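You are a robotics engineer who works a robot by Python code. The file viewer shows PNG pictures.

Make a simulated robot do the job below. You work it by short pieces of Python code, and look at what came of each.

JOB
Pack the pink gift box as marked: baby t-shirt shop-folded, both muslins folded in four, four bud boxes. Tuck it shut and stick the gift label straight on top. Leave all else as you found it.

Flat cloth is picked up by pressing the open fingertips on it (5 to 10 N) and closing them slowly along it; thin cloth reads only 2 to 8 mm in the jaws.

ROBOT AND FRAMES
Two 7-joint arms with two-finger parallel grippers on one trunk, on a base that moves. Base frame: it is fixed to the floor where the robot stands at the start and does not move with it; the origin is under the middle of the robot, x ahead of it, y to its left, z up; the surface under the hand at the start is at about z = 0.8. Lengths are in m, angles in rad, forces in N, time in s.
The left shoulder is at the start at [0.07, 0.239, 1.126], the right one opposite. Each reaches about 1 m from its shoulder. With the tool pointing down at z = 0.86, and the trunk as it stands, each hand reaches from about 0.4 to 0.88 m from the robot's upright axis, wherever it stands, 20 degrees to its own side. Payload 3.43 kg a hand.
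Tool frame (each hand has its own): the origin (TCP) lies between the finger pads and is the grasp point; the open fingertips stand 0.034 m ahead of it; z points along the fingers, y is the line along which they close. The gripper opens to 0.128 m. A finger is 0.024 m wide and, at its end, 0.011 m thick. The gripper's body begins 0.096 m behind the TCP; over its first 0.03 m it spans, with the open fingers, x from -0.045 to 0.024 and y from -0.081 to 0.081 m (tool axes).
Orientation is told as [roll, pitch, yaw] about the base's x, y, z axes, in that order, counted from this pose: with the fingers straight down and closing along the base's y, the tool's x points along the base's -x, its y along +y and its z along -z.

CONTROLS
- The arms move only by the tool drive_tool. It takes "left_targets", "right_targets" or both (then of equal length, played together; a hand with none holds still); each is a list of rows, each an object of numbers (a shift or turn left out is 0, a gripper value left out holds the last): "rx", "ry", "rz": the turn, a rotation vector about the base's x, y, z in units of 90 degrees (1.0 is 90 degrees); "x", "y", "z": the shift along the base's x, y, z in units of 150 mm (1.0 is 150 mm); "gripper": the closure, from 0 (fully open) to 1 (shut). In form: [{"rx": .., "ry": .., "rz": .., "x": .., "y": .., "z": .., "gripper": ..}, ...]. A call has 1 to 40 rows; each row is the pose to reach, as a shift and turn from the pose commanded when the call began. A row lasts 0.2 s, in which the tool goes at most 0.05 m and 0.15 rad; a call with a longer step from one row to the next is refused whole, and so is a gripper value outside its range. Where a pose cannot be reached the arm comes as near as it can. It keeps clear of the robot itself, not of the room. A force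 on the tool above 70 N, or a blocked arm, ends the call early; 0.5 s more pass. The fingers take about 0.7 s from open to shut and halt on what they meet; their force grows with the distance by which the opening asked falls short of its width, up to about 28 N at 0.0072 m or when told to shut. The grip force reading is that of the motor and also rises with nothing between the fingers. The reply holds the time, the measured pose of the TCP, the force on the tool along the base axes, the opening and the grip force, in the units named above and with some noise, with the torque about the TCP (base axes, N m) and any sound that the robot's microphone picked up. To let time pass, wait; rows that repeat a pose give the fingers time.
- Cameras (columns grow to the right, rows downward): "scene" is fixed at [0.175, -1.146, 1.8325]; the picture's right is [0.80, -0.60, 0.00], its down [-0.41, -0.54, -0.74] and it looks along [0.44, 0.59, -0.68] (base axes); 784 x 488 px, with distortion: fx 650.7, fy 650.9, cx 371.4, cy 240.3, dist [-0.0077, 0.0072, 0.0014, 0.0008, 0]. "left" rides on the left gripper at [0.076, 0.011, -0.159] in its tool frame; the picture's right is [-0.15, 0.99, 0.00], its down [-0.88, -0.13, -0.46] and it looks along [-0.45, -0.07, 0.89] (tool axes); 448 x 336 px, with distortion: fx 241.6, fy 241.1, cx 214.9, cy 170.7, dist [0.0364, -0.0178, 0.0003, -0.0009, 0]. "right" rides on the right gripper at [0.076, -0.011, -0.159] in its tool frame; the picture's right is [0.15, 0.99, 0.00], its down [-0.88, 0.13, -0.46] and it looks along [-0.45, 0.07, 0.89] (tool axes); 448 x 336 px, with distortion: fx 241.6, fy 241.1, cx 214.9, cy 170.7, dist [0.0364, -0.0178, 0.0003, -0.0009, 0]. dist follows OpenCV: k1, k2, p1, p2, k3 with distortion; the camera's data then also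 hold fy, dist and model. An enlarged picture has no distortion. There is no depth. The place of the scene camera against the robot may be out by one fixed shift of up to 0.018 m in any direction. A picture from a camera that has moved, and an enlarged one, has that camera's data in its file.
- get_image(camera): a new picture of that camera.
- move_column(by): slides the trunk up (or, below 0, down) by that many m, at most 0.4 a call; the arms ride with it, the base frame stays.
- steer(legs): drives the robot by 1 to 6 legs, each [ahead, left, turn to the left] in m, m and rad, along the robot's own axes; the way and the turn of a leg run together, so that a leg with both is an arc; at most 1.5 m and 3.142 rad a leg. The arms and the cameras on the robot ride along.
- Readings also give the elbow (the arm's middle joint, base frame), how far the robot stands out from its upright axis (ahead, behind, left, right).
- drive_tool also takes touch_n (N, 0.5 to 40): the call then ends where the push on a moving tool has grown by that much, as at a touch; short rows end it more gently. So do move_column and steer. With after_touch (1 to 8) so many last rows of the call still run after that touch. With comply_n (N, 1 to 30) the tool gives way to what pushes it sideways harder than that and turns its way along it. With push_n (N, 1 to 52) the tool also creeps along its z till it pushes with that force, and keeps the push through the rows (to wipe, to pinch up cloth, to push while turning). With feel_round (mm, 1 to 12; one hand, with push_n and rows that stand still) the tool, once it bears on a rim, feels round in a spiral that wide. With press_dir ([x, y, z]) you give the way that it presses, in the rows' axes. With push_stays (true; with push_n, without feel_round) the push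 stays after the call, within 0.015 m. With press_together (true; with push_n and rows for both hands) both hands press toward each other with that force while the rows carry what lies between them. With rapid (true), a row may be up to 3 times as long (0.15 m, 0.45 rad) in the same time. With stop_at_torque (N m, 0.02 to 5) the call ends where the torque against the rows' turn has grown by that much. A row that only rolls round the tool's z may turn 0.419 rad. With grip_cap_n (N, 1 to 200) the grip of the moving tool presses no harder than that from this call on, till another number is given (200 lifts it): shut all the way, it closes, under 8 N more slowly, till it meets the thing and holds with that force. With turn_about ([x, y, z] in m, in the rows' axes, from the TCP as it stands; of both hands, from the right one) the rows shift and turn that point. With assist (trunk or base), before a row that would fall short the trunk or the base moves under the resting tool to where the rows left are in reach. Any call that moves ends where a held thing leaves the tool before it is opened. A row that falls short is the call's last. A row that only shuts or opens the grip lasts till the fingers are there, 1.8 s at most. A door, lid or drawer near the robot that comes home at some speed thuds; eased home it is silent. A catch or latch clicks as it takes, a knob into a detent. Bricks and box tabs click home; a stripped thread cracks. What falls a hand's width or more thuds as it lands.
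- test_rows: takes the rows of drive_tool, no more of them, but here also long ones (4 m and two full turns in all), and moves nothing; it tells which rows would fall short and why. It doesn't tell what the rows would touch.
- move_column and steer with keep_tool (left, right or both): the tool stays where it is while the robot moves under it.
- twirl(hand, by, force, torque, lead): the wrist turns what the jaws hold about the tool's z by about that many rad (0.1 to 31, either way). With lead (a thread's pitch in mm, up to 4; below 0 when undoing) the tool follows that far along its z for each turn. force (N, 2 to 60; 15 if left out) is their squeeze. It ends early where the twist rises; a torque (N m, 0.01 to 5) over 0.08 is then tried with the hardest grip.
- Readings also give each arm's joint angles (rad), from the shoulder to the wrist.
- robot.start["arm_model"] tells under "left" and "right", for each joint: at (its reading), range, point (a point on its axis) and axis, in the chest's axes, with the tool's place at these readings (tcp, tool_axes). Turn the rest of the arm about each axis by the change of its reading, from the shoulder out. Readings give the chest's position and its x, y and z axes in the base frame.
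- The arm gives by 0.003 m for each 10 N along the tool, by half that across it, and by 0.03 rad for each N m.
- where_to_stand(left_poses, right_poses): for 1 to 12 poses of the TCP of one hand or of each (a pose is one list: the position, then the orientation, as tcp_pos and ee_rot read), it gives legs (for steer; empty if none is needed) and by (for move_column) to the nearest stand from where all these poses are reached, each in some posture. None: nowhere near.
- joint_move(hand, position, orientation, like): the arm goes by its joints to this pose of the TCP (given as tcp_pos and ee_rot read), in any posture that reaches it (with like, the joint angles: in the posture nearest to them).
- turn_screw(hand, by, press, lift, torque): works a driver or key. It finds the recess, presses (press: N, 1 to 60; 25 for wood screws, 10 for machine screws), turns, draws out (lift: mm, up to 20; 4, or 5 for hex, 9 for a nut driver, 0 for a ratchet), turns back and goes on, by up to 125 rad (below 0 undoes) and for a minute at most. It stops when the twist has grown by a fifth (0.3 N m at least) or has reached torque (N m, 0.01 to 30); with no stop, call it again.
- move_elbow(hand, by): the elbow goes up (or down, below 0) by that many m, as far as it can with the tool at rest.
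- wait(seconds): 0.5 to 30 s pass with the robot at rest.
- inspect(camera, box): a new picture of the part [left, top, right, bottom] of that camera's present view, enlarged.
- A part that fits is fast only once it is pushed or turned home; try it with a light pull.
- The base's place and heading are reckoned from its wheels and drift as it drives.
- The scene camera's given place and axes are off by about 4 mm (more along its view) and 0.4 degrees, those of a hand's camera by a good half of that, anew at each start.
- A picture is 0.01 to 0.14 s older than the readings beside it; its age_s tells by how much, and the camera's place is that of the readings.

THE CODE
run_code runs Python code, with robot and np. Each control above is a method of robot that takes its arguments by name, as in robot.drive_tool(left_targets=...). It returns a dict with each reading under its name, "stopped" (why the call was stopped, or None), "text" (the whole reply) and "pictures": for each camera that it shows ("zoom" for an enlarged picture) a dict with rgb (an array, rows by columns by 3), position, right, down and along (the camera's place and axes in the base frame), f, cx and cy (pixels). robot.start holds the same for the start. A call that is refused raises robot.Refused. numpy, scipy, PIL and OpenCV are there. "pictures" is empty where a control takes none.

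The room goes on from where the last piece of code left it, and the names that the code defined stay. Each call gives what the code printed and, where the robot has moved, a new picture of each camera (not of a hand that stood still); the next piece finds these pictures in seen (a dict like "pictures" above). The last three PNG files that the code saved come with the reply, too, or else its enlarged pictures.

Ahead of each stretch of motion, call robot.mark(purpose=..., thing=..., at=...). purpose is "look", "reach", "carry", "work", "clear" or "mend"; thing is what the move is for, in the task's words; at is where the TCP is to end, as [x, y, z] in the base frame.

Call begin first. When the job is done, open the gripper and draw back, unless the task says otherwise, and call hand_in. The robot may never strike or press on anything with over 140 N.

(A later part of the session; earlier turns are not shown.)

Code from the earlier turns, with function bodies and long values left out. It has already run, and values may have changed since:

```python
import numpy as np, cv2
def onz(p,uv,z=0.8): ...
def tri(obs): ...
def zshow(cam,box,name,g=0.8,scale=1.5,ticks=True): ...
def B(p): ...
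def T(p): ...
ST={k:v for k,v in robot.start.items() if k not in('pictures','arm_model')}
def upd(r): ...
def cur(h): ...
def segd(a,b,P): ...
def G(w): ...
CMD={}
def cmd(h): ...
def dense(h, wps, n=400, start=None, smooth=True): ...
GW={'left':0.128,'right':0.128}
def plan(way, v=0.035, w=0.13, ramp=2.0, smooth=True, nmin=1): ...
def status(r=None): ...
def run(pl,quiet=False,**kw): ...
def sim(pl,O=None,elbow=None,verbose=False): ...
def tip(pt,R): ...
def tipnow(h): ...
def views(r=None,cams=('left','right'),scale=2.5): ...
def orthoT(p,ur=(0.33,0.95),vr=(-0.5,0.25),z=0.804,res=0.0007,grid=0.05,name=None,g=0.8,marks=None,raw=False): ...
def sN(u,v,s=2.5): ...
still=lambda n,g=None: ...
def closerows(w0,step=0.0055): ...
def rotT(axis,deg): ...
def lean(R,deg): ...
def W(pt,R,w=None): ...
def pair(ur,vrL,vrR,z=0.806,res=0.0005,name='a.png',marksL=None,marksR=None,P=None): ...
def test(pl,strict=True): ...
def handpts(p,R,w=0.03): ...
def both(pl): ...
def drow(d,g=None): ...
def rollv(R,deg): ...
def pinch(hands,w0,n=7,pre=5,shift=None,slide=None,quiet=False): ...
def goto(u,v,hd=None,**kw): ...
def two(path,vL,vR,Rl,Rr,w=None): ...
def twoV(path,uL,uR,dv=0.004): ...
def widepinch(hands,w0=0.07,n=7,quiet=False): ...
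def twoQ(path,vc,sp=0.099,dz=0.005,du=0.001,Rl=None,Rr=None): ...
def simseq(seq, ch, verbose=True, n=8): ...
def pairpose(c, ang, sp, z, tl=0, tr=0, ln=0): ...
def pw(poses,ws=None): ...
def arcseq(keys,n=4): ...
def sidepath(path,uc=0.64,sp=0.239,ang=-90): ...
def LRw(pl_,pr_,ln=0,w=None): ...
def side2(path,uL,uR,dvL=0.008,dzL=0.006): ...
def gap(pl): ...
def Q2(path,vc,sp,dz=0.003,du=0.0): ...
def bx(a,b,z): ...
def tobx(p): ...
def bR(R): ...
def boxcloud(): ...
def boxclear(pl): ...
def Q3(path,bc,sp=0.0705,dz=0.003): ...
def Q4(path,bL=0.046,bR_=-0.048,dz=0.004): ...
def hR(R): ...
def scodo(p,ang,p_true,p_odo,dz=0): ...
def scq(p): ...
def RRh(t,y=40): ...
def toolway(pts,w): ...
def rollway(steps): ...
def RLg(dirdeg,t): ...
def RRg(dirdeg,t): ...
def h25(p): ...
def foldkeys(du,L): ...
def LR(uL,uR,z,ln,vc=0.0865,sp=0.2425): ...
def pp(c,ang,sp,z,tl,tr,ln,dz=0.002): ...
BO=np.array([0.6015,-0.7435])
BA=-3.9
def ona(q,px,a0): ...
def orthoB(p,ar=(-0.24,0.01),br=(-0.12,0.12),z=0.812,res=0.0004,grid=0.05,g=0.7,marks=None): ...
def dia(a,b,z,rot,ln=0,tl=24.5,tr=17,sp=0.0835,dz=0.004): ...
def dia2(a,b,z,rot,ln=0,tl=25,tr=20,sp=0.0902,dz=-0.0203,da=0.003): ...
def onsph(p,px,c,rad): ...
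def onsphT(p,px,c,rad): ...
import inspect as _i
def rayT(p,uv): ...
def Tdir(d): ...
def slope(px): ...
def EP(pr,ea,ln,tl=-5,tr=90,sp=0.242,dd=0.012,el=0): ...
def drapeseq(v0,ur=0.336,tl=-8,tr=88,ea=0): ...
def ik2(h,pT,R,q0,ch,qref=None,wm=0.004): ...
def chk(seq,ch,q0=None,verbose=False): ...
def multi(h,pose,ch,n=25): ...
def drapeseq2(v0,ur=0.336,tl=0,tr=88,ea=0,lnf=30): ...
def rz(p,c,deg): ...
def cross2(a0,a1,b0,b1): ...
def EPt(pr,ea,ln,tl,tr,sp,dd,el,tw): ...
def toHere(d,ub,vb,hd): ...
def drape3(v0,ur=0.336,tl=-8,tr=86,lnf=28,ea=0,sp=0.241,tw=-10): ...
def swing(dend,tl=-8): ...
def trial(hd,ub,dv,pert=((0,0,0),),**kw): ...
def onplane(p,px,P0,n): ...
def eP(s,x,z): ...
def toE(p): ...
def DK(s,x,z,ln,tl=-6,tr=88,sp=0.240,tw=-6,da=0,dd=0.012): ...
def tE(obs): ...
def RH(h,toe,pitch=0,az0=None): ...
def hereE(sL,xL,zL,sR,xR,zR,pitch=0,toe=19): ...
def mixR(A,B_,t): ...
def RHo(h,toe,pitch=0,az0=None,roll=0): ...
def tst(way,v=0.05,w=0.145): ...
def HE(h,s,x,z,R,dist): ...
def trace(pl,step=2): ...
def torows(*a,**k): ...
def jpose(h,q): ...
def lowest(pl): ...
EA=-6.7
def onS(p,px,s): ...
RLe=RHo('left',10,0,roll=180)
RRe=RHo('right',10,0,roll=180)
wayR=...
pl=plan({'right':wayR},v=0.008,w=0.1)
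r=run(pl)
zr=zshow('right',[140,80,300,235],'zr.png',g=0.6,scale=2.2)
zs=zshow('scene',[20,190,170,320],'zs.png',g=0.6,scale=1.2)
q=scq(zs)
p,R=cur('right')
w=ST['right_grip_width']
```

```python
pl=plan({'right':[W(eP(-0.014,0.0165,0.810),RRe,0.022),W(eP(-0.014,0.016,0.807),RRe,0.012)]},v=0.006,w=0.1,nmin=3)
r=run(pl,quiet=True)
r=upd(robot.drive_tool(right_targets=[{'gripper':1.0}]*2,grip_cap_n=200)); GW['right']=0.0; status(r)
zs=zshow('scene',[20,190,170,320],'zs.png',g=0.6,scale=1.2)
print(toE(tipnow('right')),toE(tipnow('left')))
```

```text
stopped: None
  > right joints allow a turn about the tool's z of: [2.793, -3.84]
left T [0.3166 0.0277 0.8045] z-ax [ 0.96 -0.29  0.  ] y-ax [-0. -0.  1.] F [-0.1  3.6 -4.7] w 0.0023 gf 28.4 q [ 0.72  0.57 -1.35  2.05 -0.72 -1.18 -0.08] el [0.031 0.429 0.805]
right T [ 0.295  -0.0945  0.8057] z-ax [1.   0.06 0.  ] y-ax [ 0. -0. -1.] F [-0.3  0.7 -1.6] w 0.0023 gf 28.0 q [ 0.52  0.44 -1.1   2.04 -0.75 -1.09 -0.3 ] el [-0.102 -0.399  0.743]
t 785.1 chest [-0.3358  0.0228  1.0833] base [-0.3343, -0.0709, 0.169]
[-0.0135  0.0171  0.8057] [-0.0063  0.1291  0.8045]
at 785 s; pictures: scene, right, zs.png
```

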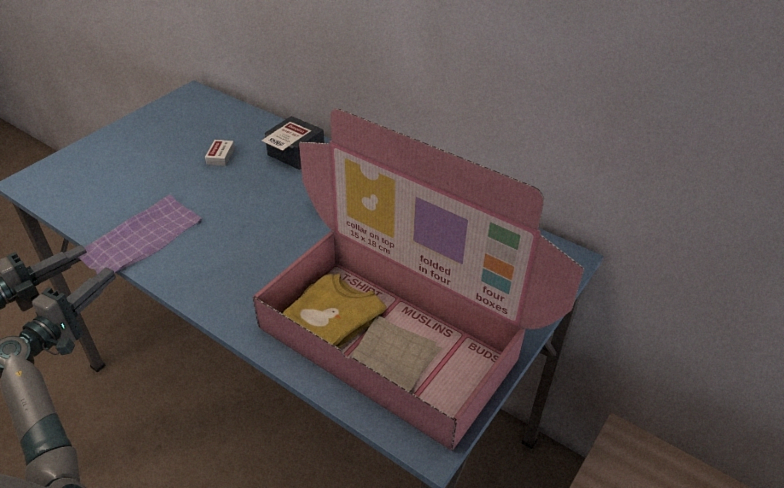

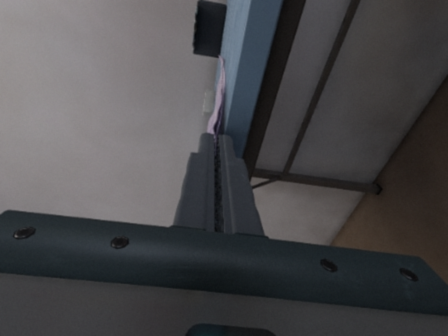

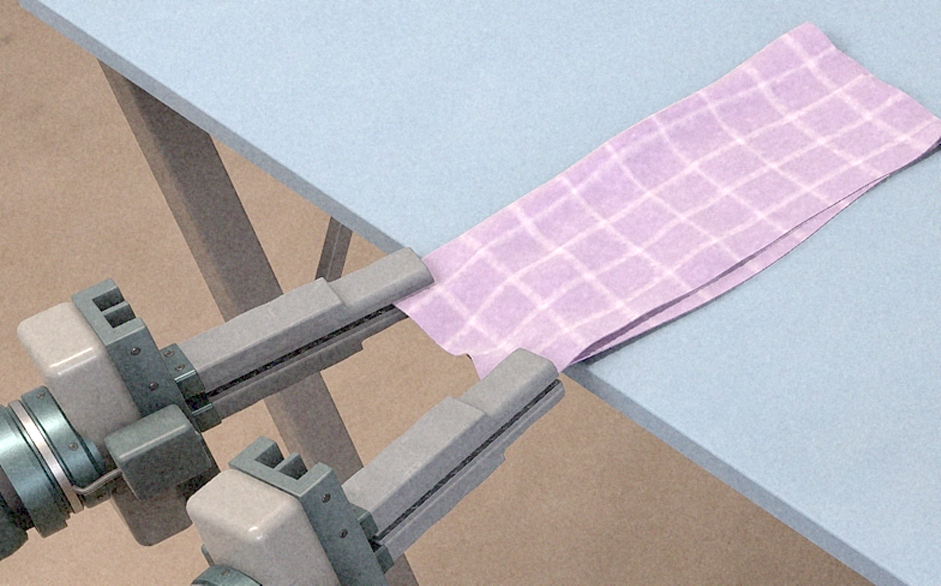

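```python
def SP(s,x,z,pitch,sp=0.1165,toe=10,da=0,dl=0.0,frame=None):
    """pair of tips about a middle point; dl: left tip further along the fingers"""
    P,A=(eP(s,x,z),EA) if frame is None else frame(s,x,z)
    a=np.radians(A+da); n=np.array([-np.sin(a),np.cos(a),0]); e=np.array([np.cos(a),np.sin(a),0])
    f=e*np.cos(np.radians(pitch))-np.array([0,0,np.sin(np.radians(pitch))])
    return {'left':(P+n*sp/2+f*dl/2,RHo('left',toe,pitch,A+da,180)),'right':(P-n*sp/2-f*dl/2,RHo('right',toe,pitch,A+da,180))}
def PW(S,w=None): return {h:[W(*d[h],w) if w is not None else W(*d[h]) for d in S] for h in ('left','right')}
S=[SP(-0.010,0.073,0.825,6,sp=0.114,dl=0.005),SP(-0.006,0.073,0.87,26,sp=0.116,dl=0.003),SP(0.0,0.073,0.925,48,sp=0.1165,dl=0.001)]
pl=plan(PW(S),v=0.025,w=0.11); test(pl); print(gap(pl),lowest(pl))
robot.mark(purpose='carry',thing='purple muslin',at=[float(x) for x in B(eP(-0.2,0.073,1.21))])
r=run(pl)
r=upd(robot.move_column(by=0.25)); CMD.clear(); status(r)
S=[SP(-0.10,0.07,1.18,66,dl=0.001),SP(-0.20,0.06,1.185,80,dl=0.001)]
pl=plan(PW(S),v=0.035,w=0.11); test(pl,strict=False); print(gap(pl))
zs=zshow('scene',[0,40,240,300],'zs.png',g=0.6,scale=1.5)
```

```text
10 rows; every row is in reach
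0.06946465938431438 (np.float64(0.795), np.float64(-0.031))
stopped: None
  > left joints allow a turn about the tool's z of: [3.491, -3.84]
  > right joints allow a turn about the tool's z of: [3.84, -3.665]
left T [0.3344 0.0289 0.9491] z-ax [ 0.63 -0.25 -0.73] y-ax [ 0.74 -0.09  0.67] F [ 0.   1.6 -2.4] w 0.0023 gf 28.0 q [ 1.24  0.49 -1.02  2.06  0.78 -1.68 -0.39] el [0.148 0.389 0.973]
right T [ 0.3193 -0.0985  0.9492] z-ax [ 0.67  0.1  -0.73] y-ax [-0.74  0.09 -0.67] F [-0.2 -0.1 -0.6] w 0.0023 gf 28.2 q [ 1.07  0.29 -0.78  2.04  0.59 -1.89 -0.57] el [ 0.069 -0.361  0.902]
t 787.7 chest [-0.3346  0.0227  1.0828] base [-0.3344, -0.0709, 0.169]
stopped: None
left T [0.3347 0.029  1.1981] z-ax [ 0.63 -0.25 -0.73] y-ax [ 0.74 -0.09  0.67] F [ 0.1  1.3 -2.4] w 0.0023 gf 28.1 q [ 1.24  0.49 -1.02  2.06  0.78 -1.68 -0.39] el [0.147 0.391 1.223]
right T [ 0.3199 -0.0986  1.1982] z-ax [ 0.68  0.1  -0.73] y-ax [-0.74  0.09 -0.67] F [-0.2  0.5 -0.4] w 0.0023 gf 28.3 q [ 1.06  0.29 -0.78  2.04  0.59 -1.89 -0.57] el [ 0.068 -0.362  1.151]
t 791.5 chest [-0.3333  0.0228  1.333 ] base [-0.3343, -0.0709, 0.169]
8 rows; every row is in reach
0.07301164844528704
at 792 s; pictures: scene, right, left, zs.png
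```

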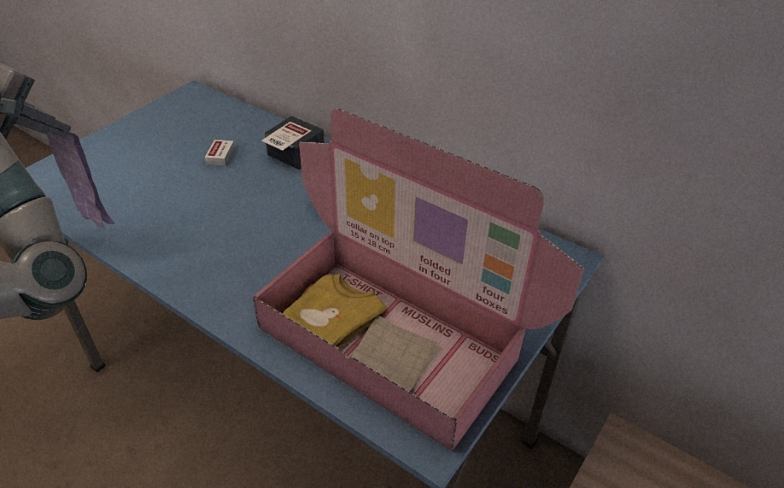

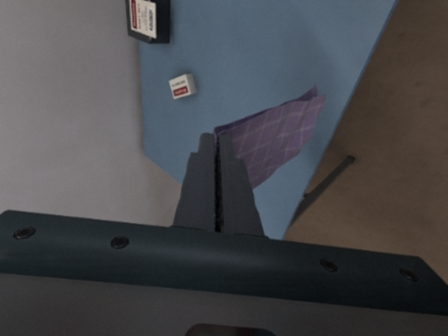

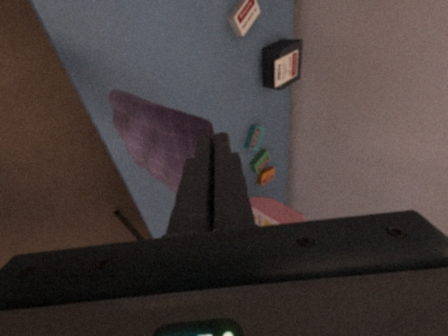

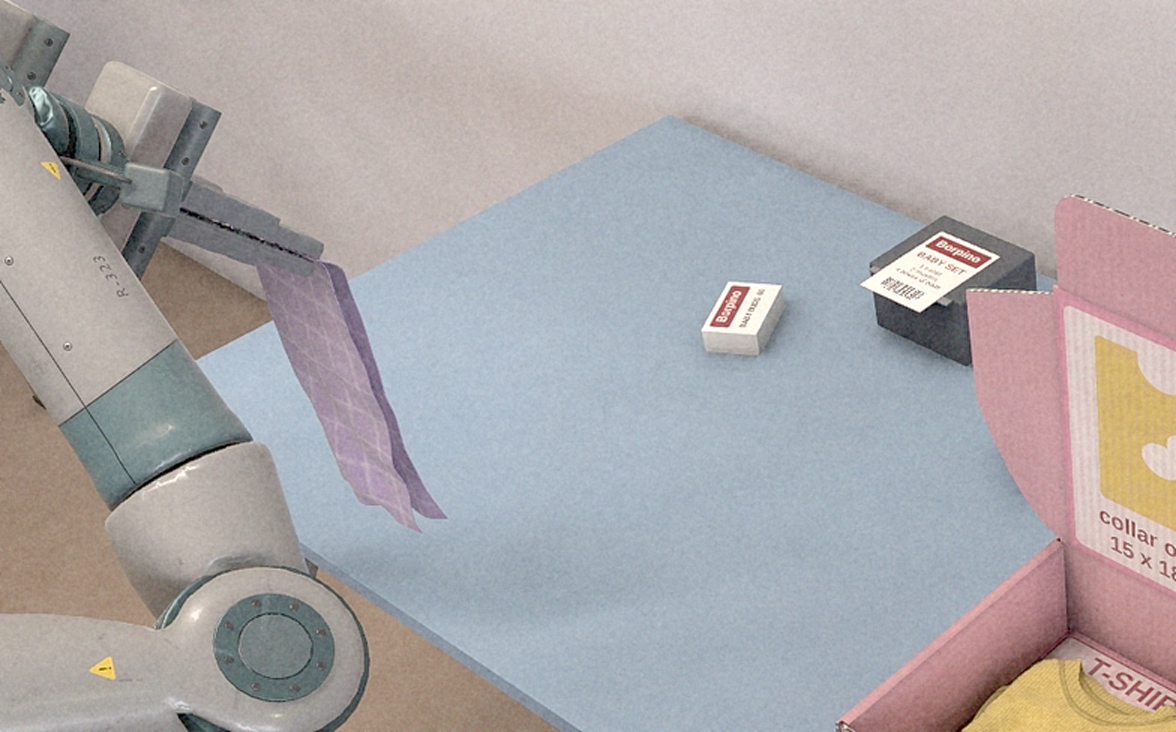

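```python
S=[SP(-0.10,0.06,1.18,66,dl=0.001),SP(-0.205,0.04,1.185,80,dl=0.001)]
D=[SP(s,0.02,z,p) for s,z,p in [(-0.19,1.075,80),(-0.16,1.055,80),(-0.1,1.0,80),(-0.06,0.95,74),(-0.11,0.9,70),(-0.16,0.835,68)]]
print(tst(PW(S+D))[0])
pl=plan(PW(S),v=0.035,w=0.11); test(pl); r=run(pl)
SB=eP(-0.375,-0.585,0)
robot.mark(purpose='carry',thing='purple muslin',at=[float(x) for x in B(eP(0.11,-0.595,1.21))])
r=goto(SB[0],SB[1],16+EA)
print(r['text'].split('\n')[-1])
V=views()
```

```text
ok
8 rows; every row is in reach
stopped: None
  > left joints allow a turn about the tool's z of: [2.967, -2.793]
  > right joints allow a turn about the tool's z of: [2.793, -2.967]
left T [0.1433 0.0168 1.2184] z-ax [ 0.15 -0.19 -0.97] y-ax [ 0.98 -0.11  0.17] F [ 0.1  0.2 -0.6] w 0.0023 gf 27.8 q [ 1.58  0.47 -1.21  2.2   1.59 -1.72  0.12] el [0.167 0.378 1.346]
right T [ 0.1279 -0.1112  1.2192] z-ax [ 0.19  0.15 -0.97] y-ax [-0.98  0.11 -0.17] F [ 0.5  0.1 -0.1] w 0.0023 gf 28.3 q [ 1.44  0.51 -1.02  2.24  1.58 -1.88  0.1 ] el [ 0.07  -0.446  1.297]
t 794.0 chest [-0.3338  0.0223  1.3312] base [-0.3343, -0.0709, 0.169]
stopped: None
left T [ 0.3764 -0.6889  1.2183] z-ax [ 0.14 -0.2  -0.97] y-ax [ 0.97 -0.16  0.17] F [-0.1  0.2 -0.2] w 0.0023 gf 27.9 q [ 1.58  0.47 -1.21  2.2   1.59 -1.72  0.12] el [ 0.415 -0.328  1.346]
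right T [ 0.3555 -0.8157  1.2194] z-ax [ 0.19  0.14 -0.97] y-ax [-0.97  0.16 -0.17] F [ 0.3 -0.2  0.2] w 0.0023 gf 28.3 q [ 1.44  0.51 -1.02  2.24  1.58 -1.88  0.1 ] el [ 0.283 -1.147  1.297]
t 798.5 chest [-0.1005 -0.6631  1.3312] base [0.0789, -0.665, 0.129]
chest axes: [[0.9914, 0.1304, -0.0044], [-0.1304, 0.9915, 0.0005], [0.0045, 0.0, 1.0]]
at 799 s; pictures: scene, right, left, left.png, right.png
```

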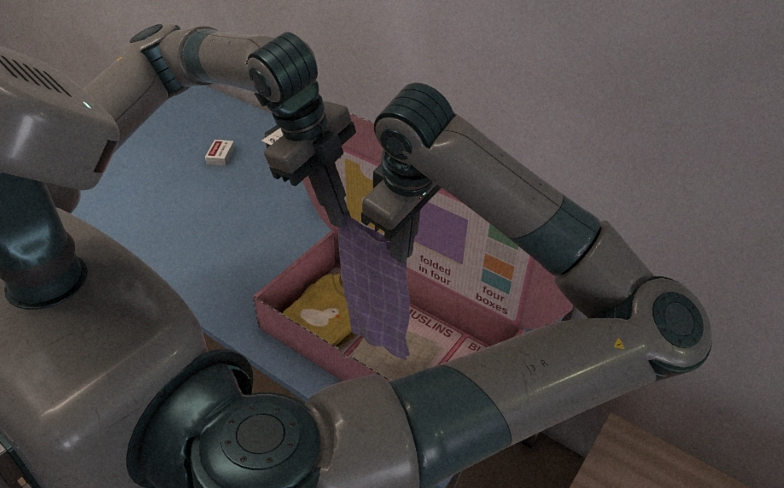

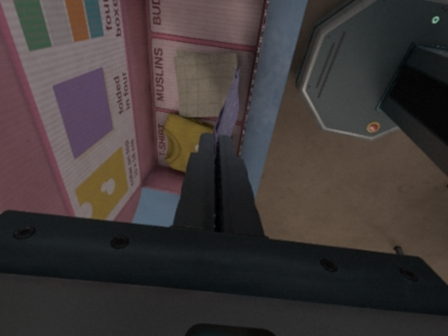

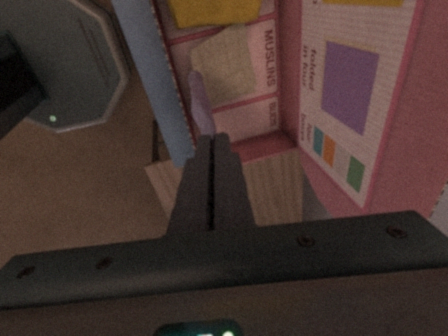

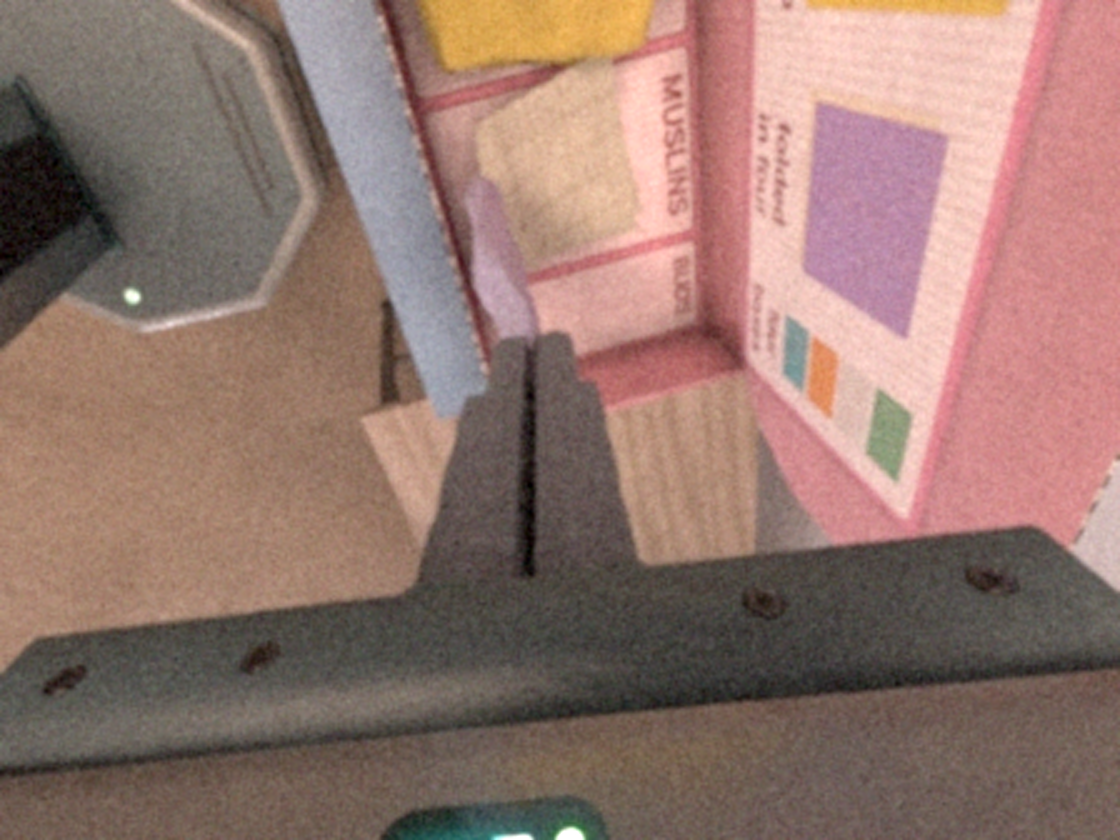

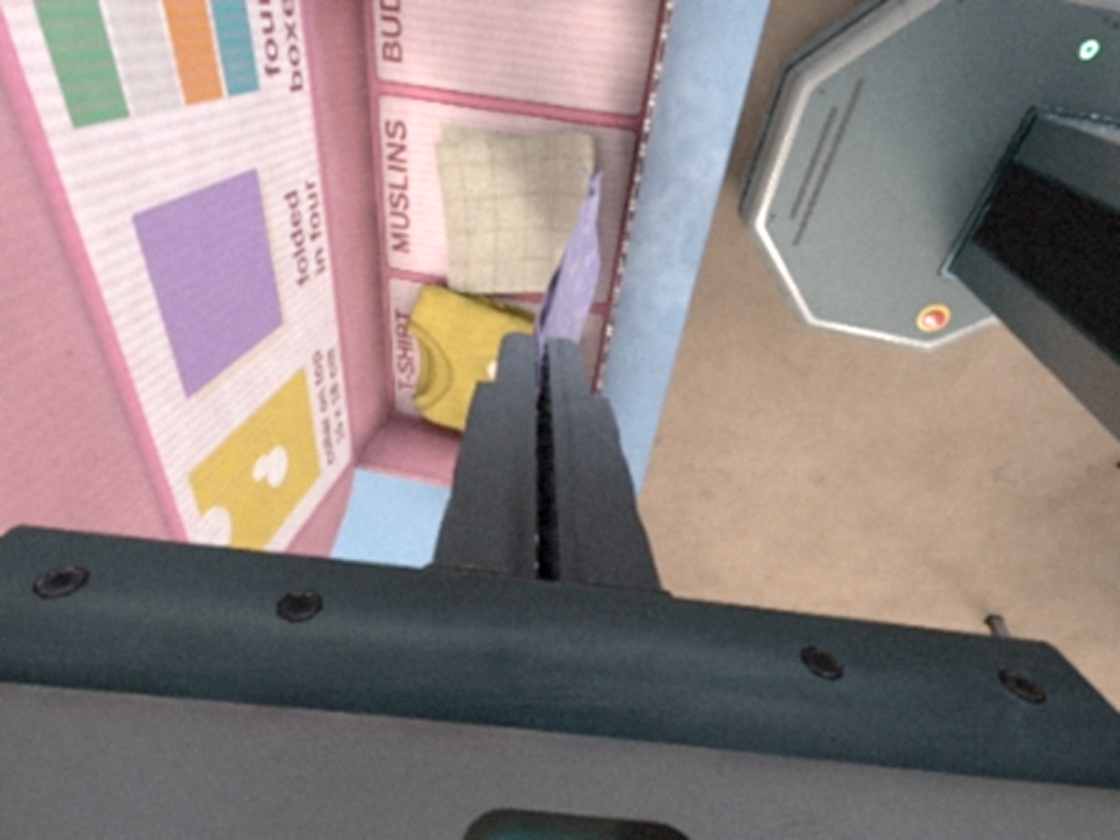

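```python
zl=zshow('left',[150,0,310,150],'zl.png',g=0.6,scale=2.2)
zr=zshow('right',[130,0,290,150],'zr.png',g=0.6,scale=2.2)
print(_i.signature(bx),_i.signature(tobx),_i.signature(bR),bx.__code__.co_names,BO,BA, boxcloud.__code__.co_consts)
```

```text
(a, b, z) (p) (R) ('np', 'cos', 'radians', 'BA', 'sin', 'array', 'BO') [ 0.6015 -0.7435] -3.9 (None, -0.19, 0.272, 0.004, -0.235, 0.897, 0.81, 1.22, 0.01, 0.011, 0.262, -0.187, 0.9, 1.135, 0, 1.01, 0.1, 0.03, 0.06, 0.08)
at 799 s; pictures: zl.png, zr.png
```

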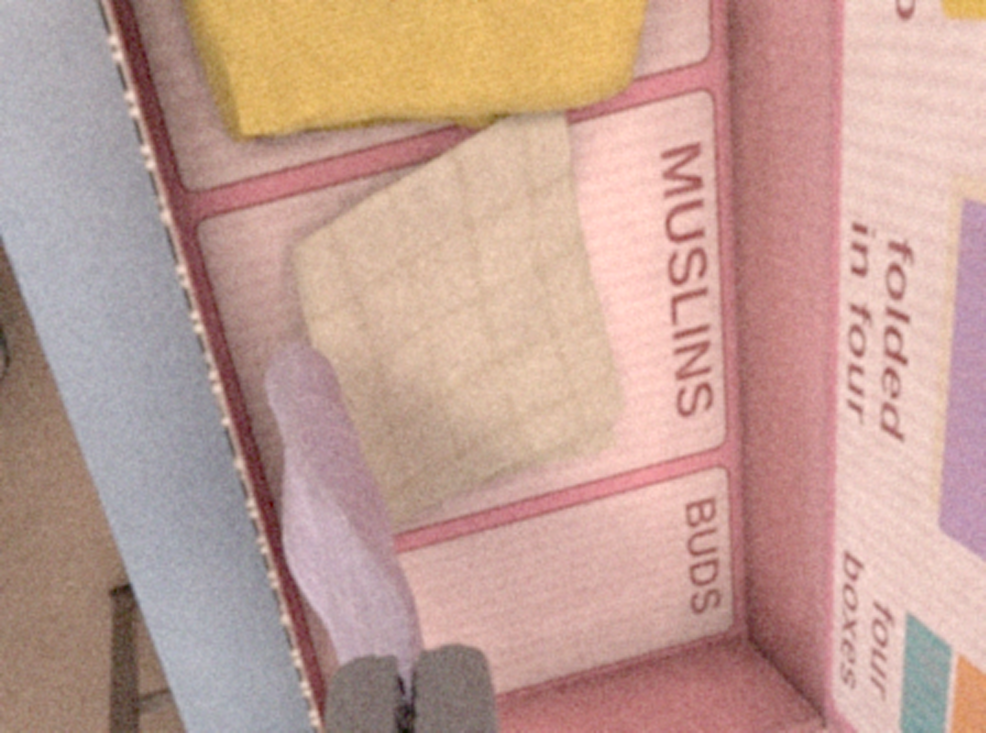

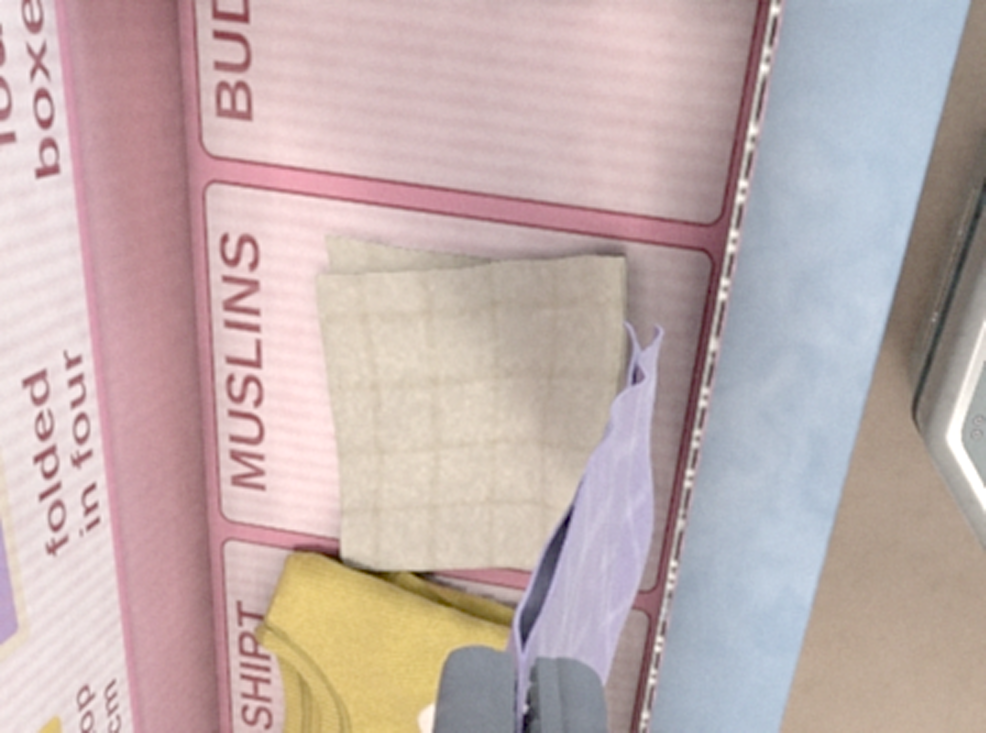

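```python
Lb=T(onz(zl,(715,87),0.803)); Rb=T(onz(zl,(726,447),0.803)); Lf=T(onz(zl,(194,223),0.803))
Rb2=T(onz(zr,(203,179),0.803)); Lb2=T(onz(zr,(221,519),0.803)); Rf2=T(onz(zr,(715,253),0.803)); Lf2=T(onz(zr,(656,592),0.803))
print(Lb,Lb2,Rb,Rb2,Lf,Lf2,Rf2)
print(T(tri([(zl,(715,87)),(zr,(221,519))])[0]),T(tri([(zl,(726,447)),(zr,(203,179))])[0]))
Lb=(Lb+Lb2)/2; Rb=(Rb+Rb2)/2; Lf=(Lf+Lf2)/2
a1=np.degrees(np.arctan2(*(Lb-Rb)[[1,0]]))-90; a2=np.degrees(np.arctan2(*(Lb-Lf)[[1,0]])); a3=np.degrees(np.arctan2(*(Rb2-Rf2)[[1,0]]))
print(a1,a2,a3)
BO=((Lb+Rb)/2)[:2]; BA=float((a1+a2+a3)/3); OBS=boxcloud(); print(BO,BA)
print('tips',tobx(tipnow('left')),tobx(tipnow('right')),'base',tobx(T(ST['robot x, y, heading'][:2]+[0])))
for nm,p,px in [('cream',zr,(328,235)),('cream',zr,(318,277)),('cream',zr,(341,563)),('cream',zr,(625,256)),('cream',zl,(295,247)),('cream',zl,(567,112))]: print(nm,np.round(tobx(T(onz(p,px,0.81))),3))
for nm,p,px in [('open1',zr,(627,322)),('open2',zr,(661,324)),('fold',zl,(280,350))]: print(nm,np.round(tobx(T(onz(p,px,0.937))),3))
for nm,p,px in [('rim',zr,(775,5)),('rim',zr,(650,700)),('rim',zl,(110,20)),('rim',zl,(315,720))]: print(nm,np.round(tobx(T(onz(p,px,0.893))),3))
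```

```text
[ 0.5958 -0.6902  0.803 ] [ 0.5948 -0.6933  0.803 ] [ 0.5773 -0.8457  0.803 ] [ 0.5777 -0.8497  0.803 ] [ 0.3694 -0.6661  0.803 ] [ 0.367  -0.6693  0.803 ] [ 0.3506 -0.8244  0.803 ]
[ 0.5976 -0.6912  0.7977] [ 0.5801 -0.8489  0.7964]
-6.522294050239168 -6.048905320524148 -6.369114559245278
[ 0.5864 -0.7697] -6.313437976669532
tips [-0.2121  0.0511  1.1853] [-0.2184 -0.0656  1.1864] base [-0.7016  0.0318  0.    ]
cream [-0.06  -0.067  0.81 ]
cream [-0.055 -0.049  0.81 ]
cream [-0.067  0.086  0.81 ]
cream [-0.191 -0.075  0.81 ]
cream [-0.189  0.062  0.81 ]
cream [-0.066  0.086  0.81 ]
open1 [-0.207 -0.078  0.937]
open2 [-0.218 -0.079  0.937]
fold [-0.211  0.055  0.937]
rim [-0.236 -0.169  0.893]
rim [-0.237  0.087  0.893]
rim [-0.235  0.154  0.893]
rim [-0.235 -0.113  0.893]
at 799 s; pictures: none, as the robot has not moved
```

```python
FB=lambda a,b,z:(bx(a,b,z),BA)
def BP(a,b,z,ln,**k): return SP(a,b,z,90-ln,frame=FB,**k)
bc=0.005
S=[BP(-0.203,bc,1.12,8,dl=0.001),BP(-0.198,bc,1.068,6),BP(-0.178,bc,1.055,6),BP(-0.138,bc,1.031,8),BP(-0.088,bc,0.988,14),BP(-0.058,bc,0.952,20)]
pl=plan(PW(S),v=0.022,w=0.1); test(pl); print(gap(pl)); boxclear(pl); both(pl)
robot.mark(purpose='work',thing='purple muslin',at=[float(x) for x in B(bx(-0.07,bc-0.06,0.985))])
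r=run(pl)
V=views()
```

```text
16 rows; every row is in reach
0.07249749590790748
left min clearance 0.035 at row 15 0.035
right min clearance 0.035 at row 15 0.035
left err 0.0001 {'upper': 0.189, 'fore': 0.11, 'hand': 0.064} q [ 1.22  0.51 -1.46  1.87  0.95 -1.36 -0.2 ] el [ 0.3899 -0.311   1.2012]
right err 0.0001 {'upper': 0.232, 'fore': 0.11, 'hand': 0.064} q [ 1.09  0.5  -1.26  1.85  0.92 -1.45 -0.4 ] el [ 0.249  -1.1368  1.1581]
hand-hand 0.072 arm-hand 0.111
stopped: None
  > left joints allow a turn about the tool's z of: [3.316, -4.189]
  > right joints allow a turn about the tool's z of: [4.363, -3.316]
left T [ 0.525  -0.6926  0.9835] z-ax [ 0.31 -0.21 -0.93] y-ax [ 0.93 -0.11  0.34] F [-0.6  0.8 -0.4] w 0.0023 gf 28.3 q [ 1.22  0.51 -1.44  1.88  0.95 -1.38 -0.2 ] el [ 0.388 -0.31   1.201]
right T [ 0.5106 -0.8203  0.9831] z-ax [ 0.35  0.13 -0.93] y-ax [-0.93  0.1  -0.34] F [-0.1 -0.1 -0.5] w 0.0023 gf 27.8 q [ 1.15  0.52 -1.35  1.86  0.95 -1.4  -0.35] el [ 0.254 -1.143  1.179]
t 803.0 chest [-0.1003 -0.6625  1.3315] base [0.0789, -0.665, 0.129]
at 803 s; pictures: scene, right, left, left.png, right.png
```

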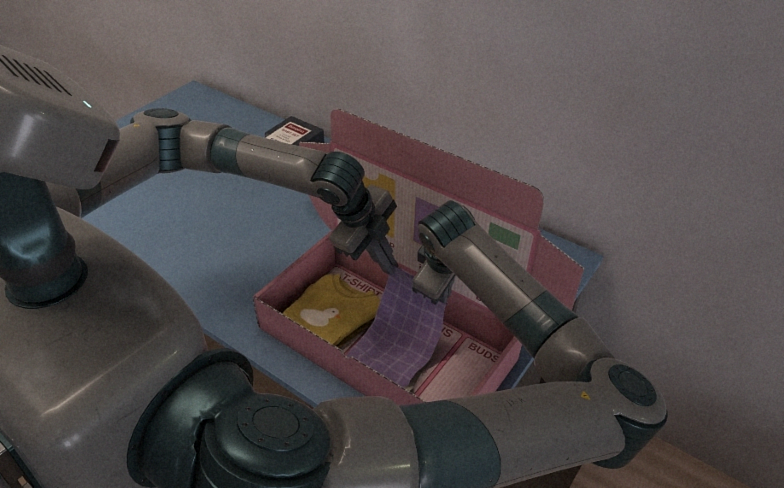

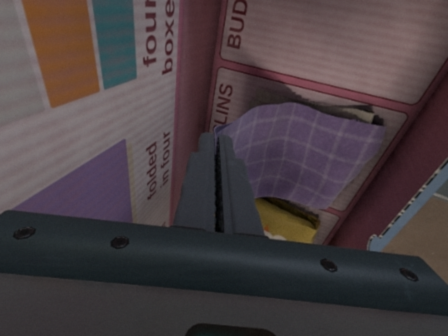

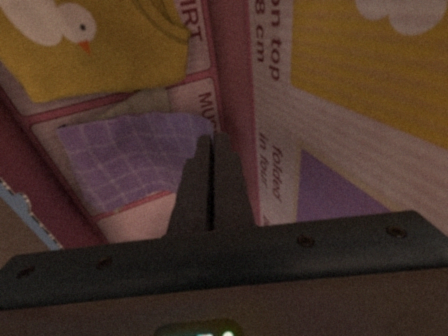

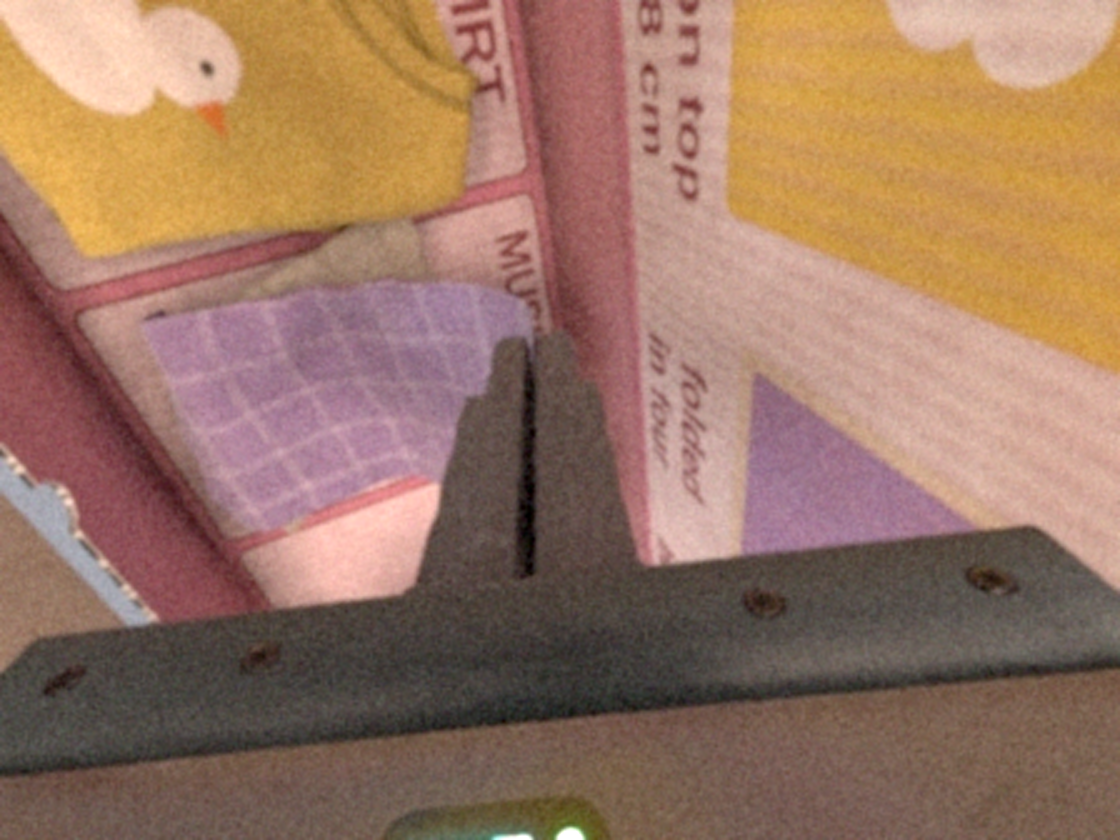

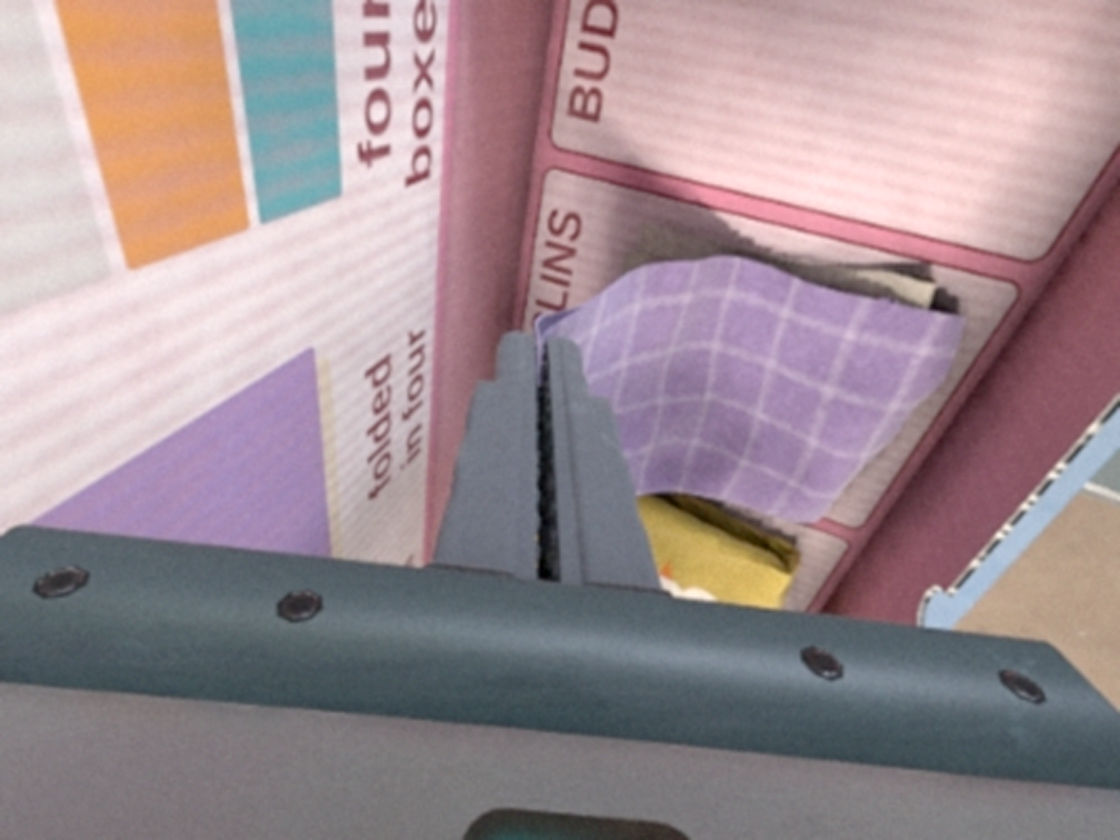

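```python
def tB(obs):
    p,res=tri(obs); return np.round(tobx(T(p)),4),[np.round(x,0) for x in res]
print('open corner',tB([(V['left'],h25((237,535))),(V['right'],h25((965,316)))]))
print('fold corner',tB([(V['left'],h25((141,322))),(V['right'],h25((815,522)))]))
for p,px in [(V['right'],(965,316)),(V['left'],(141,322))]: print([np.round(tobx(T(onz(p,h25(px),z))),3) for z in (0.812,0.82)])
print(tobx(tipnow('left')),tobx(tipnow('right')))
zr=zshow('right',[290,80,420,230],'zr.png',g=0.6,scale=2.0)
zs=zshow('scene',[330,250,470,400],'zs.png',g=0.6,scale=1.2)
```

```text
open corner (array([-0.2153, -0.0653,  0.8128]), [array([ 2., -1.]), array([3., 1.])])
fold corner (array([-0.2017,  0.071 ,  0.8162]), [array([-1.,  0.]), array([-1., -0.])])
[array([-0.213, -0.065,  0.812]), array([-0.21 , -0.068,  0.82 ])]
[array([-0.202,  0.07 ,  0.812]), array([-0.2  ,  0.072,  0.82 ])]
[-0.0582  0.064   0.952 ] [-0.0584 -0.0528  0.9516]
at 803 s; pictures: zr.png, zs.png
```

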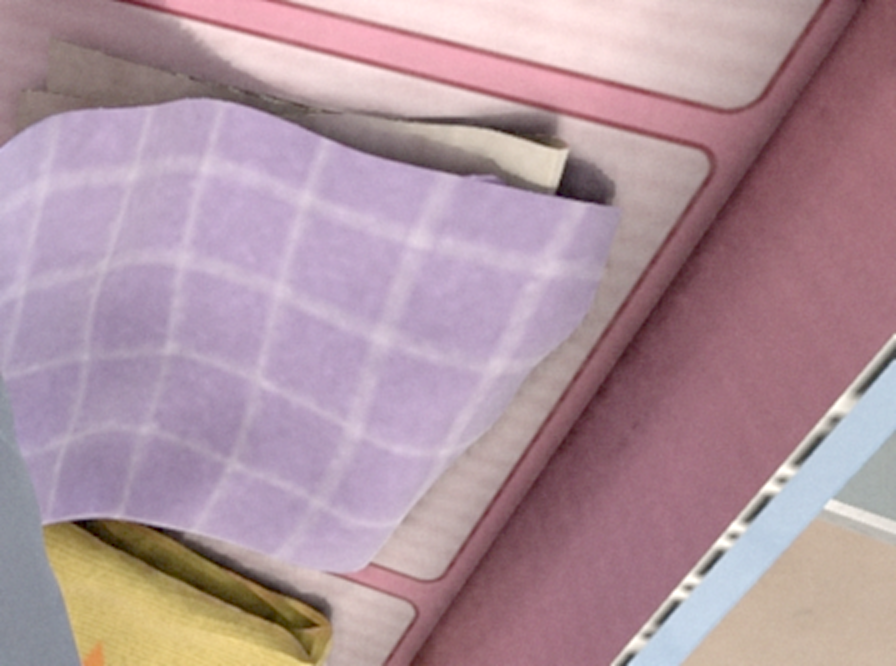

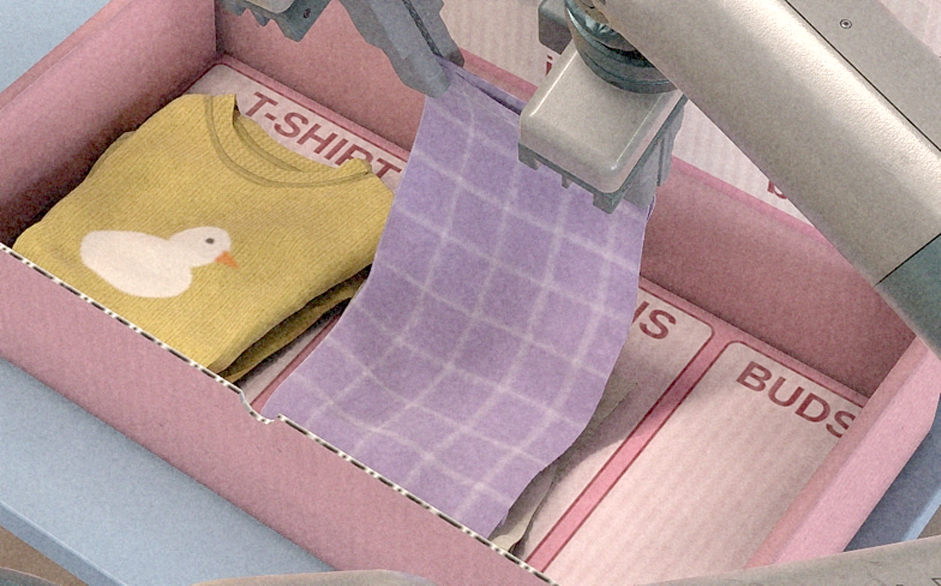

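```python
zr=zshow('right',[325,95,400,151],'zr.png',g=0.5,scale=2.2)
zs=zshow('scene',[385,345,455,400],'zs.png',g=0.5,scale=1.3)
zl=zshow('left',[45,110,165,225],'zl.png',g=0.5,scale=2.0)
```

```text
at 803 s; pictures: zr.png, zs.png, zl.png
```

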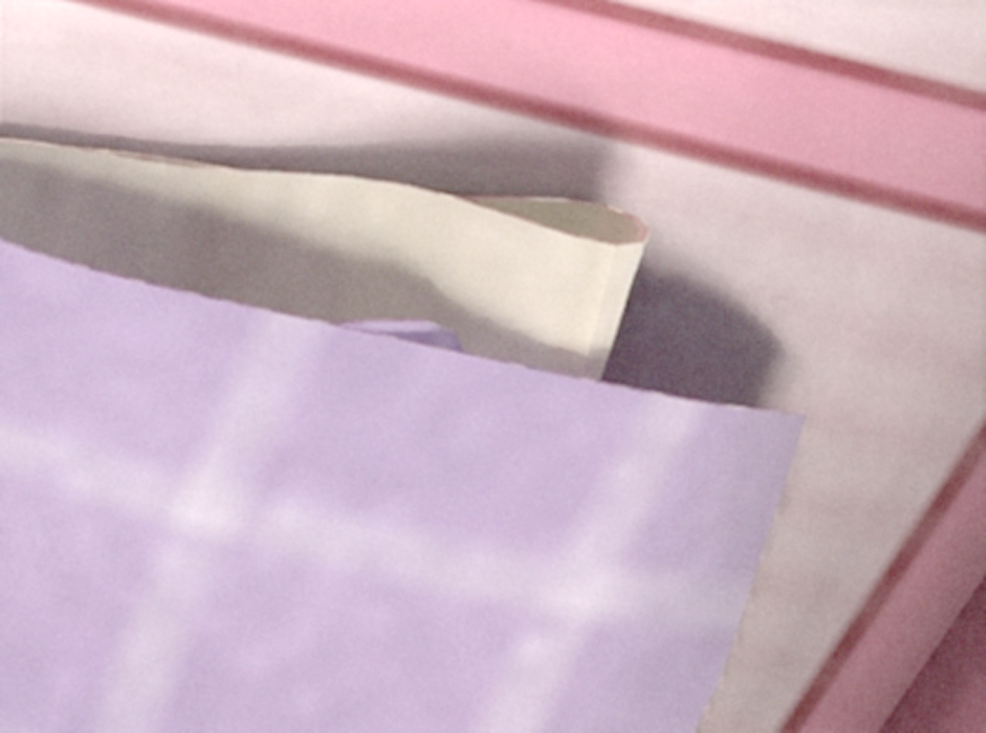

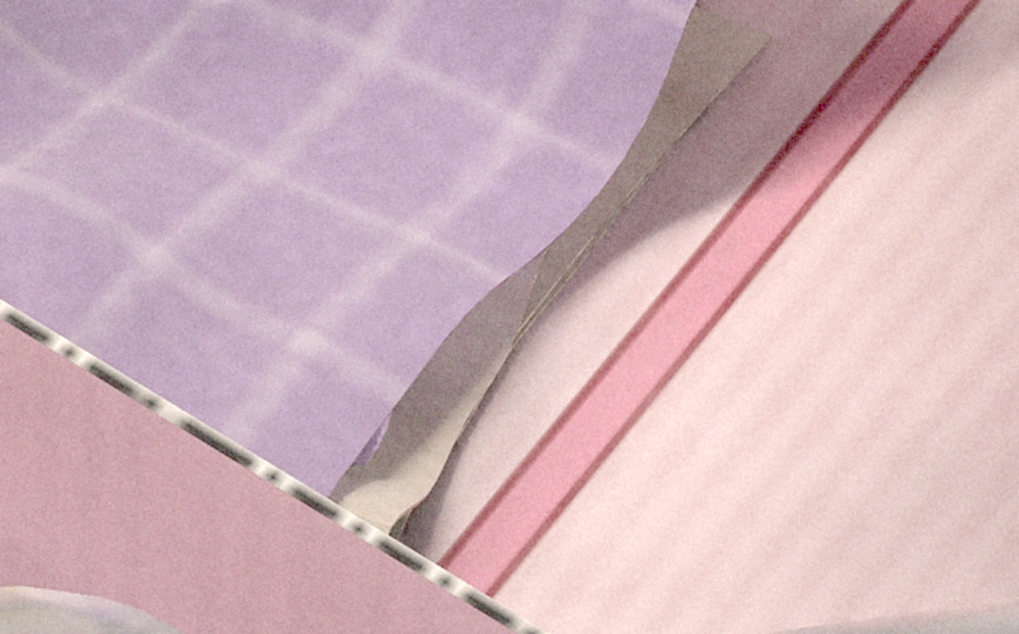

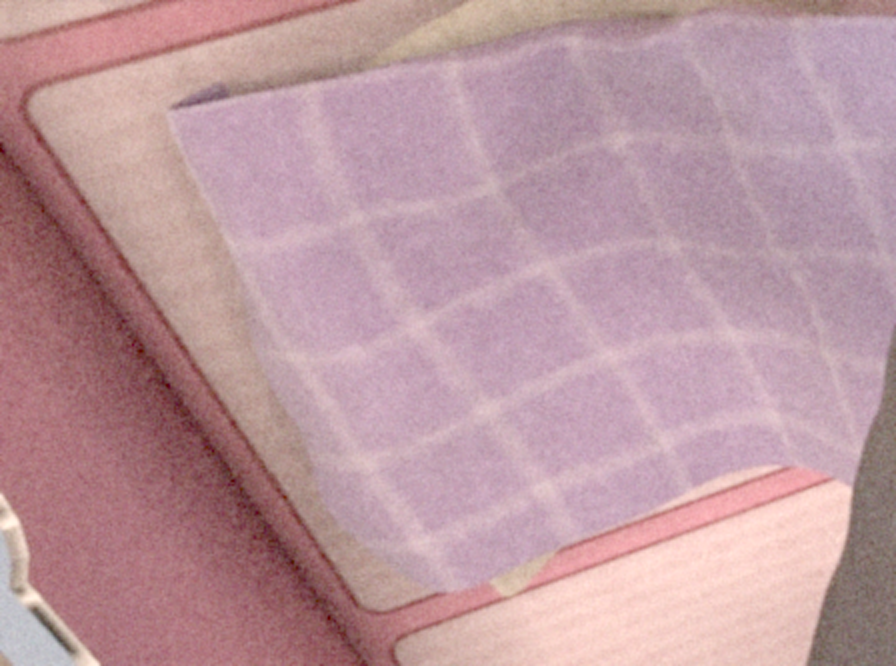

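```python
S=[BP(-0.046,bc,0.972,22),BP(-0.040,bc,0.995,22)]
pl=plan(PW(S),v=0.012,w=0.1); test(pl); boxclear(pl)
robot.mark(purpose='work',thing='purple muslin',at=[float(x) for x in B(bx(-0.053,bc-0.06,1.025))])
r=run(pl,quiet=True)
zr=zshow('right',[270,80,400,220],'zr.png',g=0.55,scale=2.0)
zs=zshow('scene',[350,290,470,400],'zs.png',g=0.55,scale=1.3)
zl=zshow('left',[55,100,205,225],'zl.png',g=0.55,scale=2.0)
```

```text
6 rows; every row is in reach
left min clearance 0.022 at row 5 0.022
right min clearance 0.022 at row 5 0.022
at 805 s; pictures: scene, right, left, zr.png, zs.png, zl.png
```

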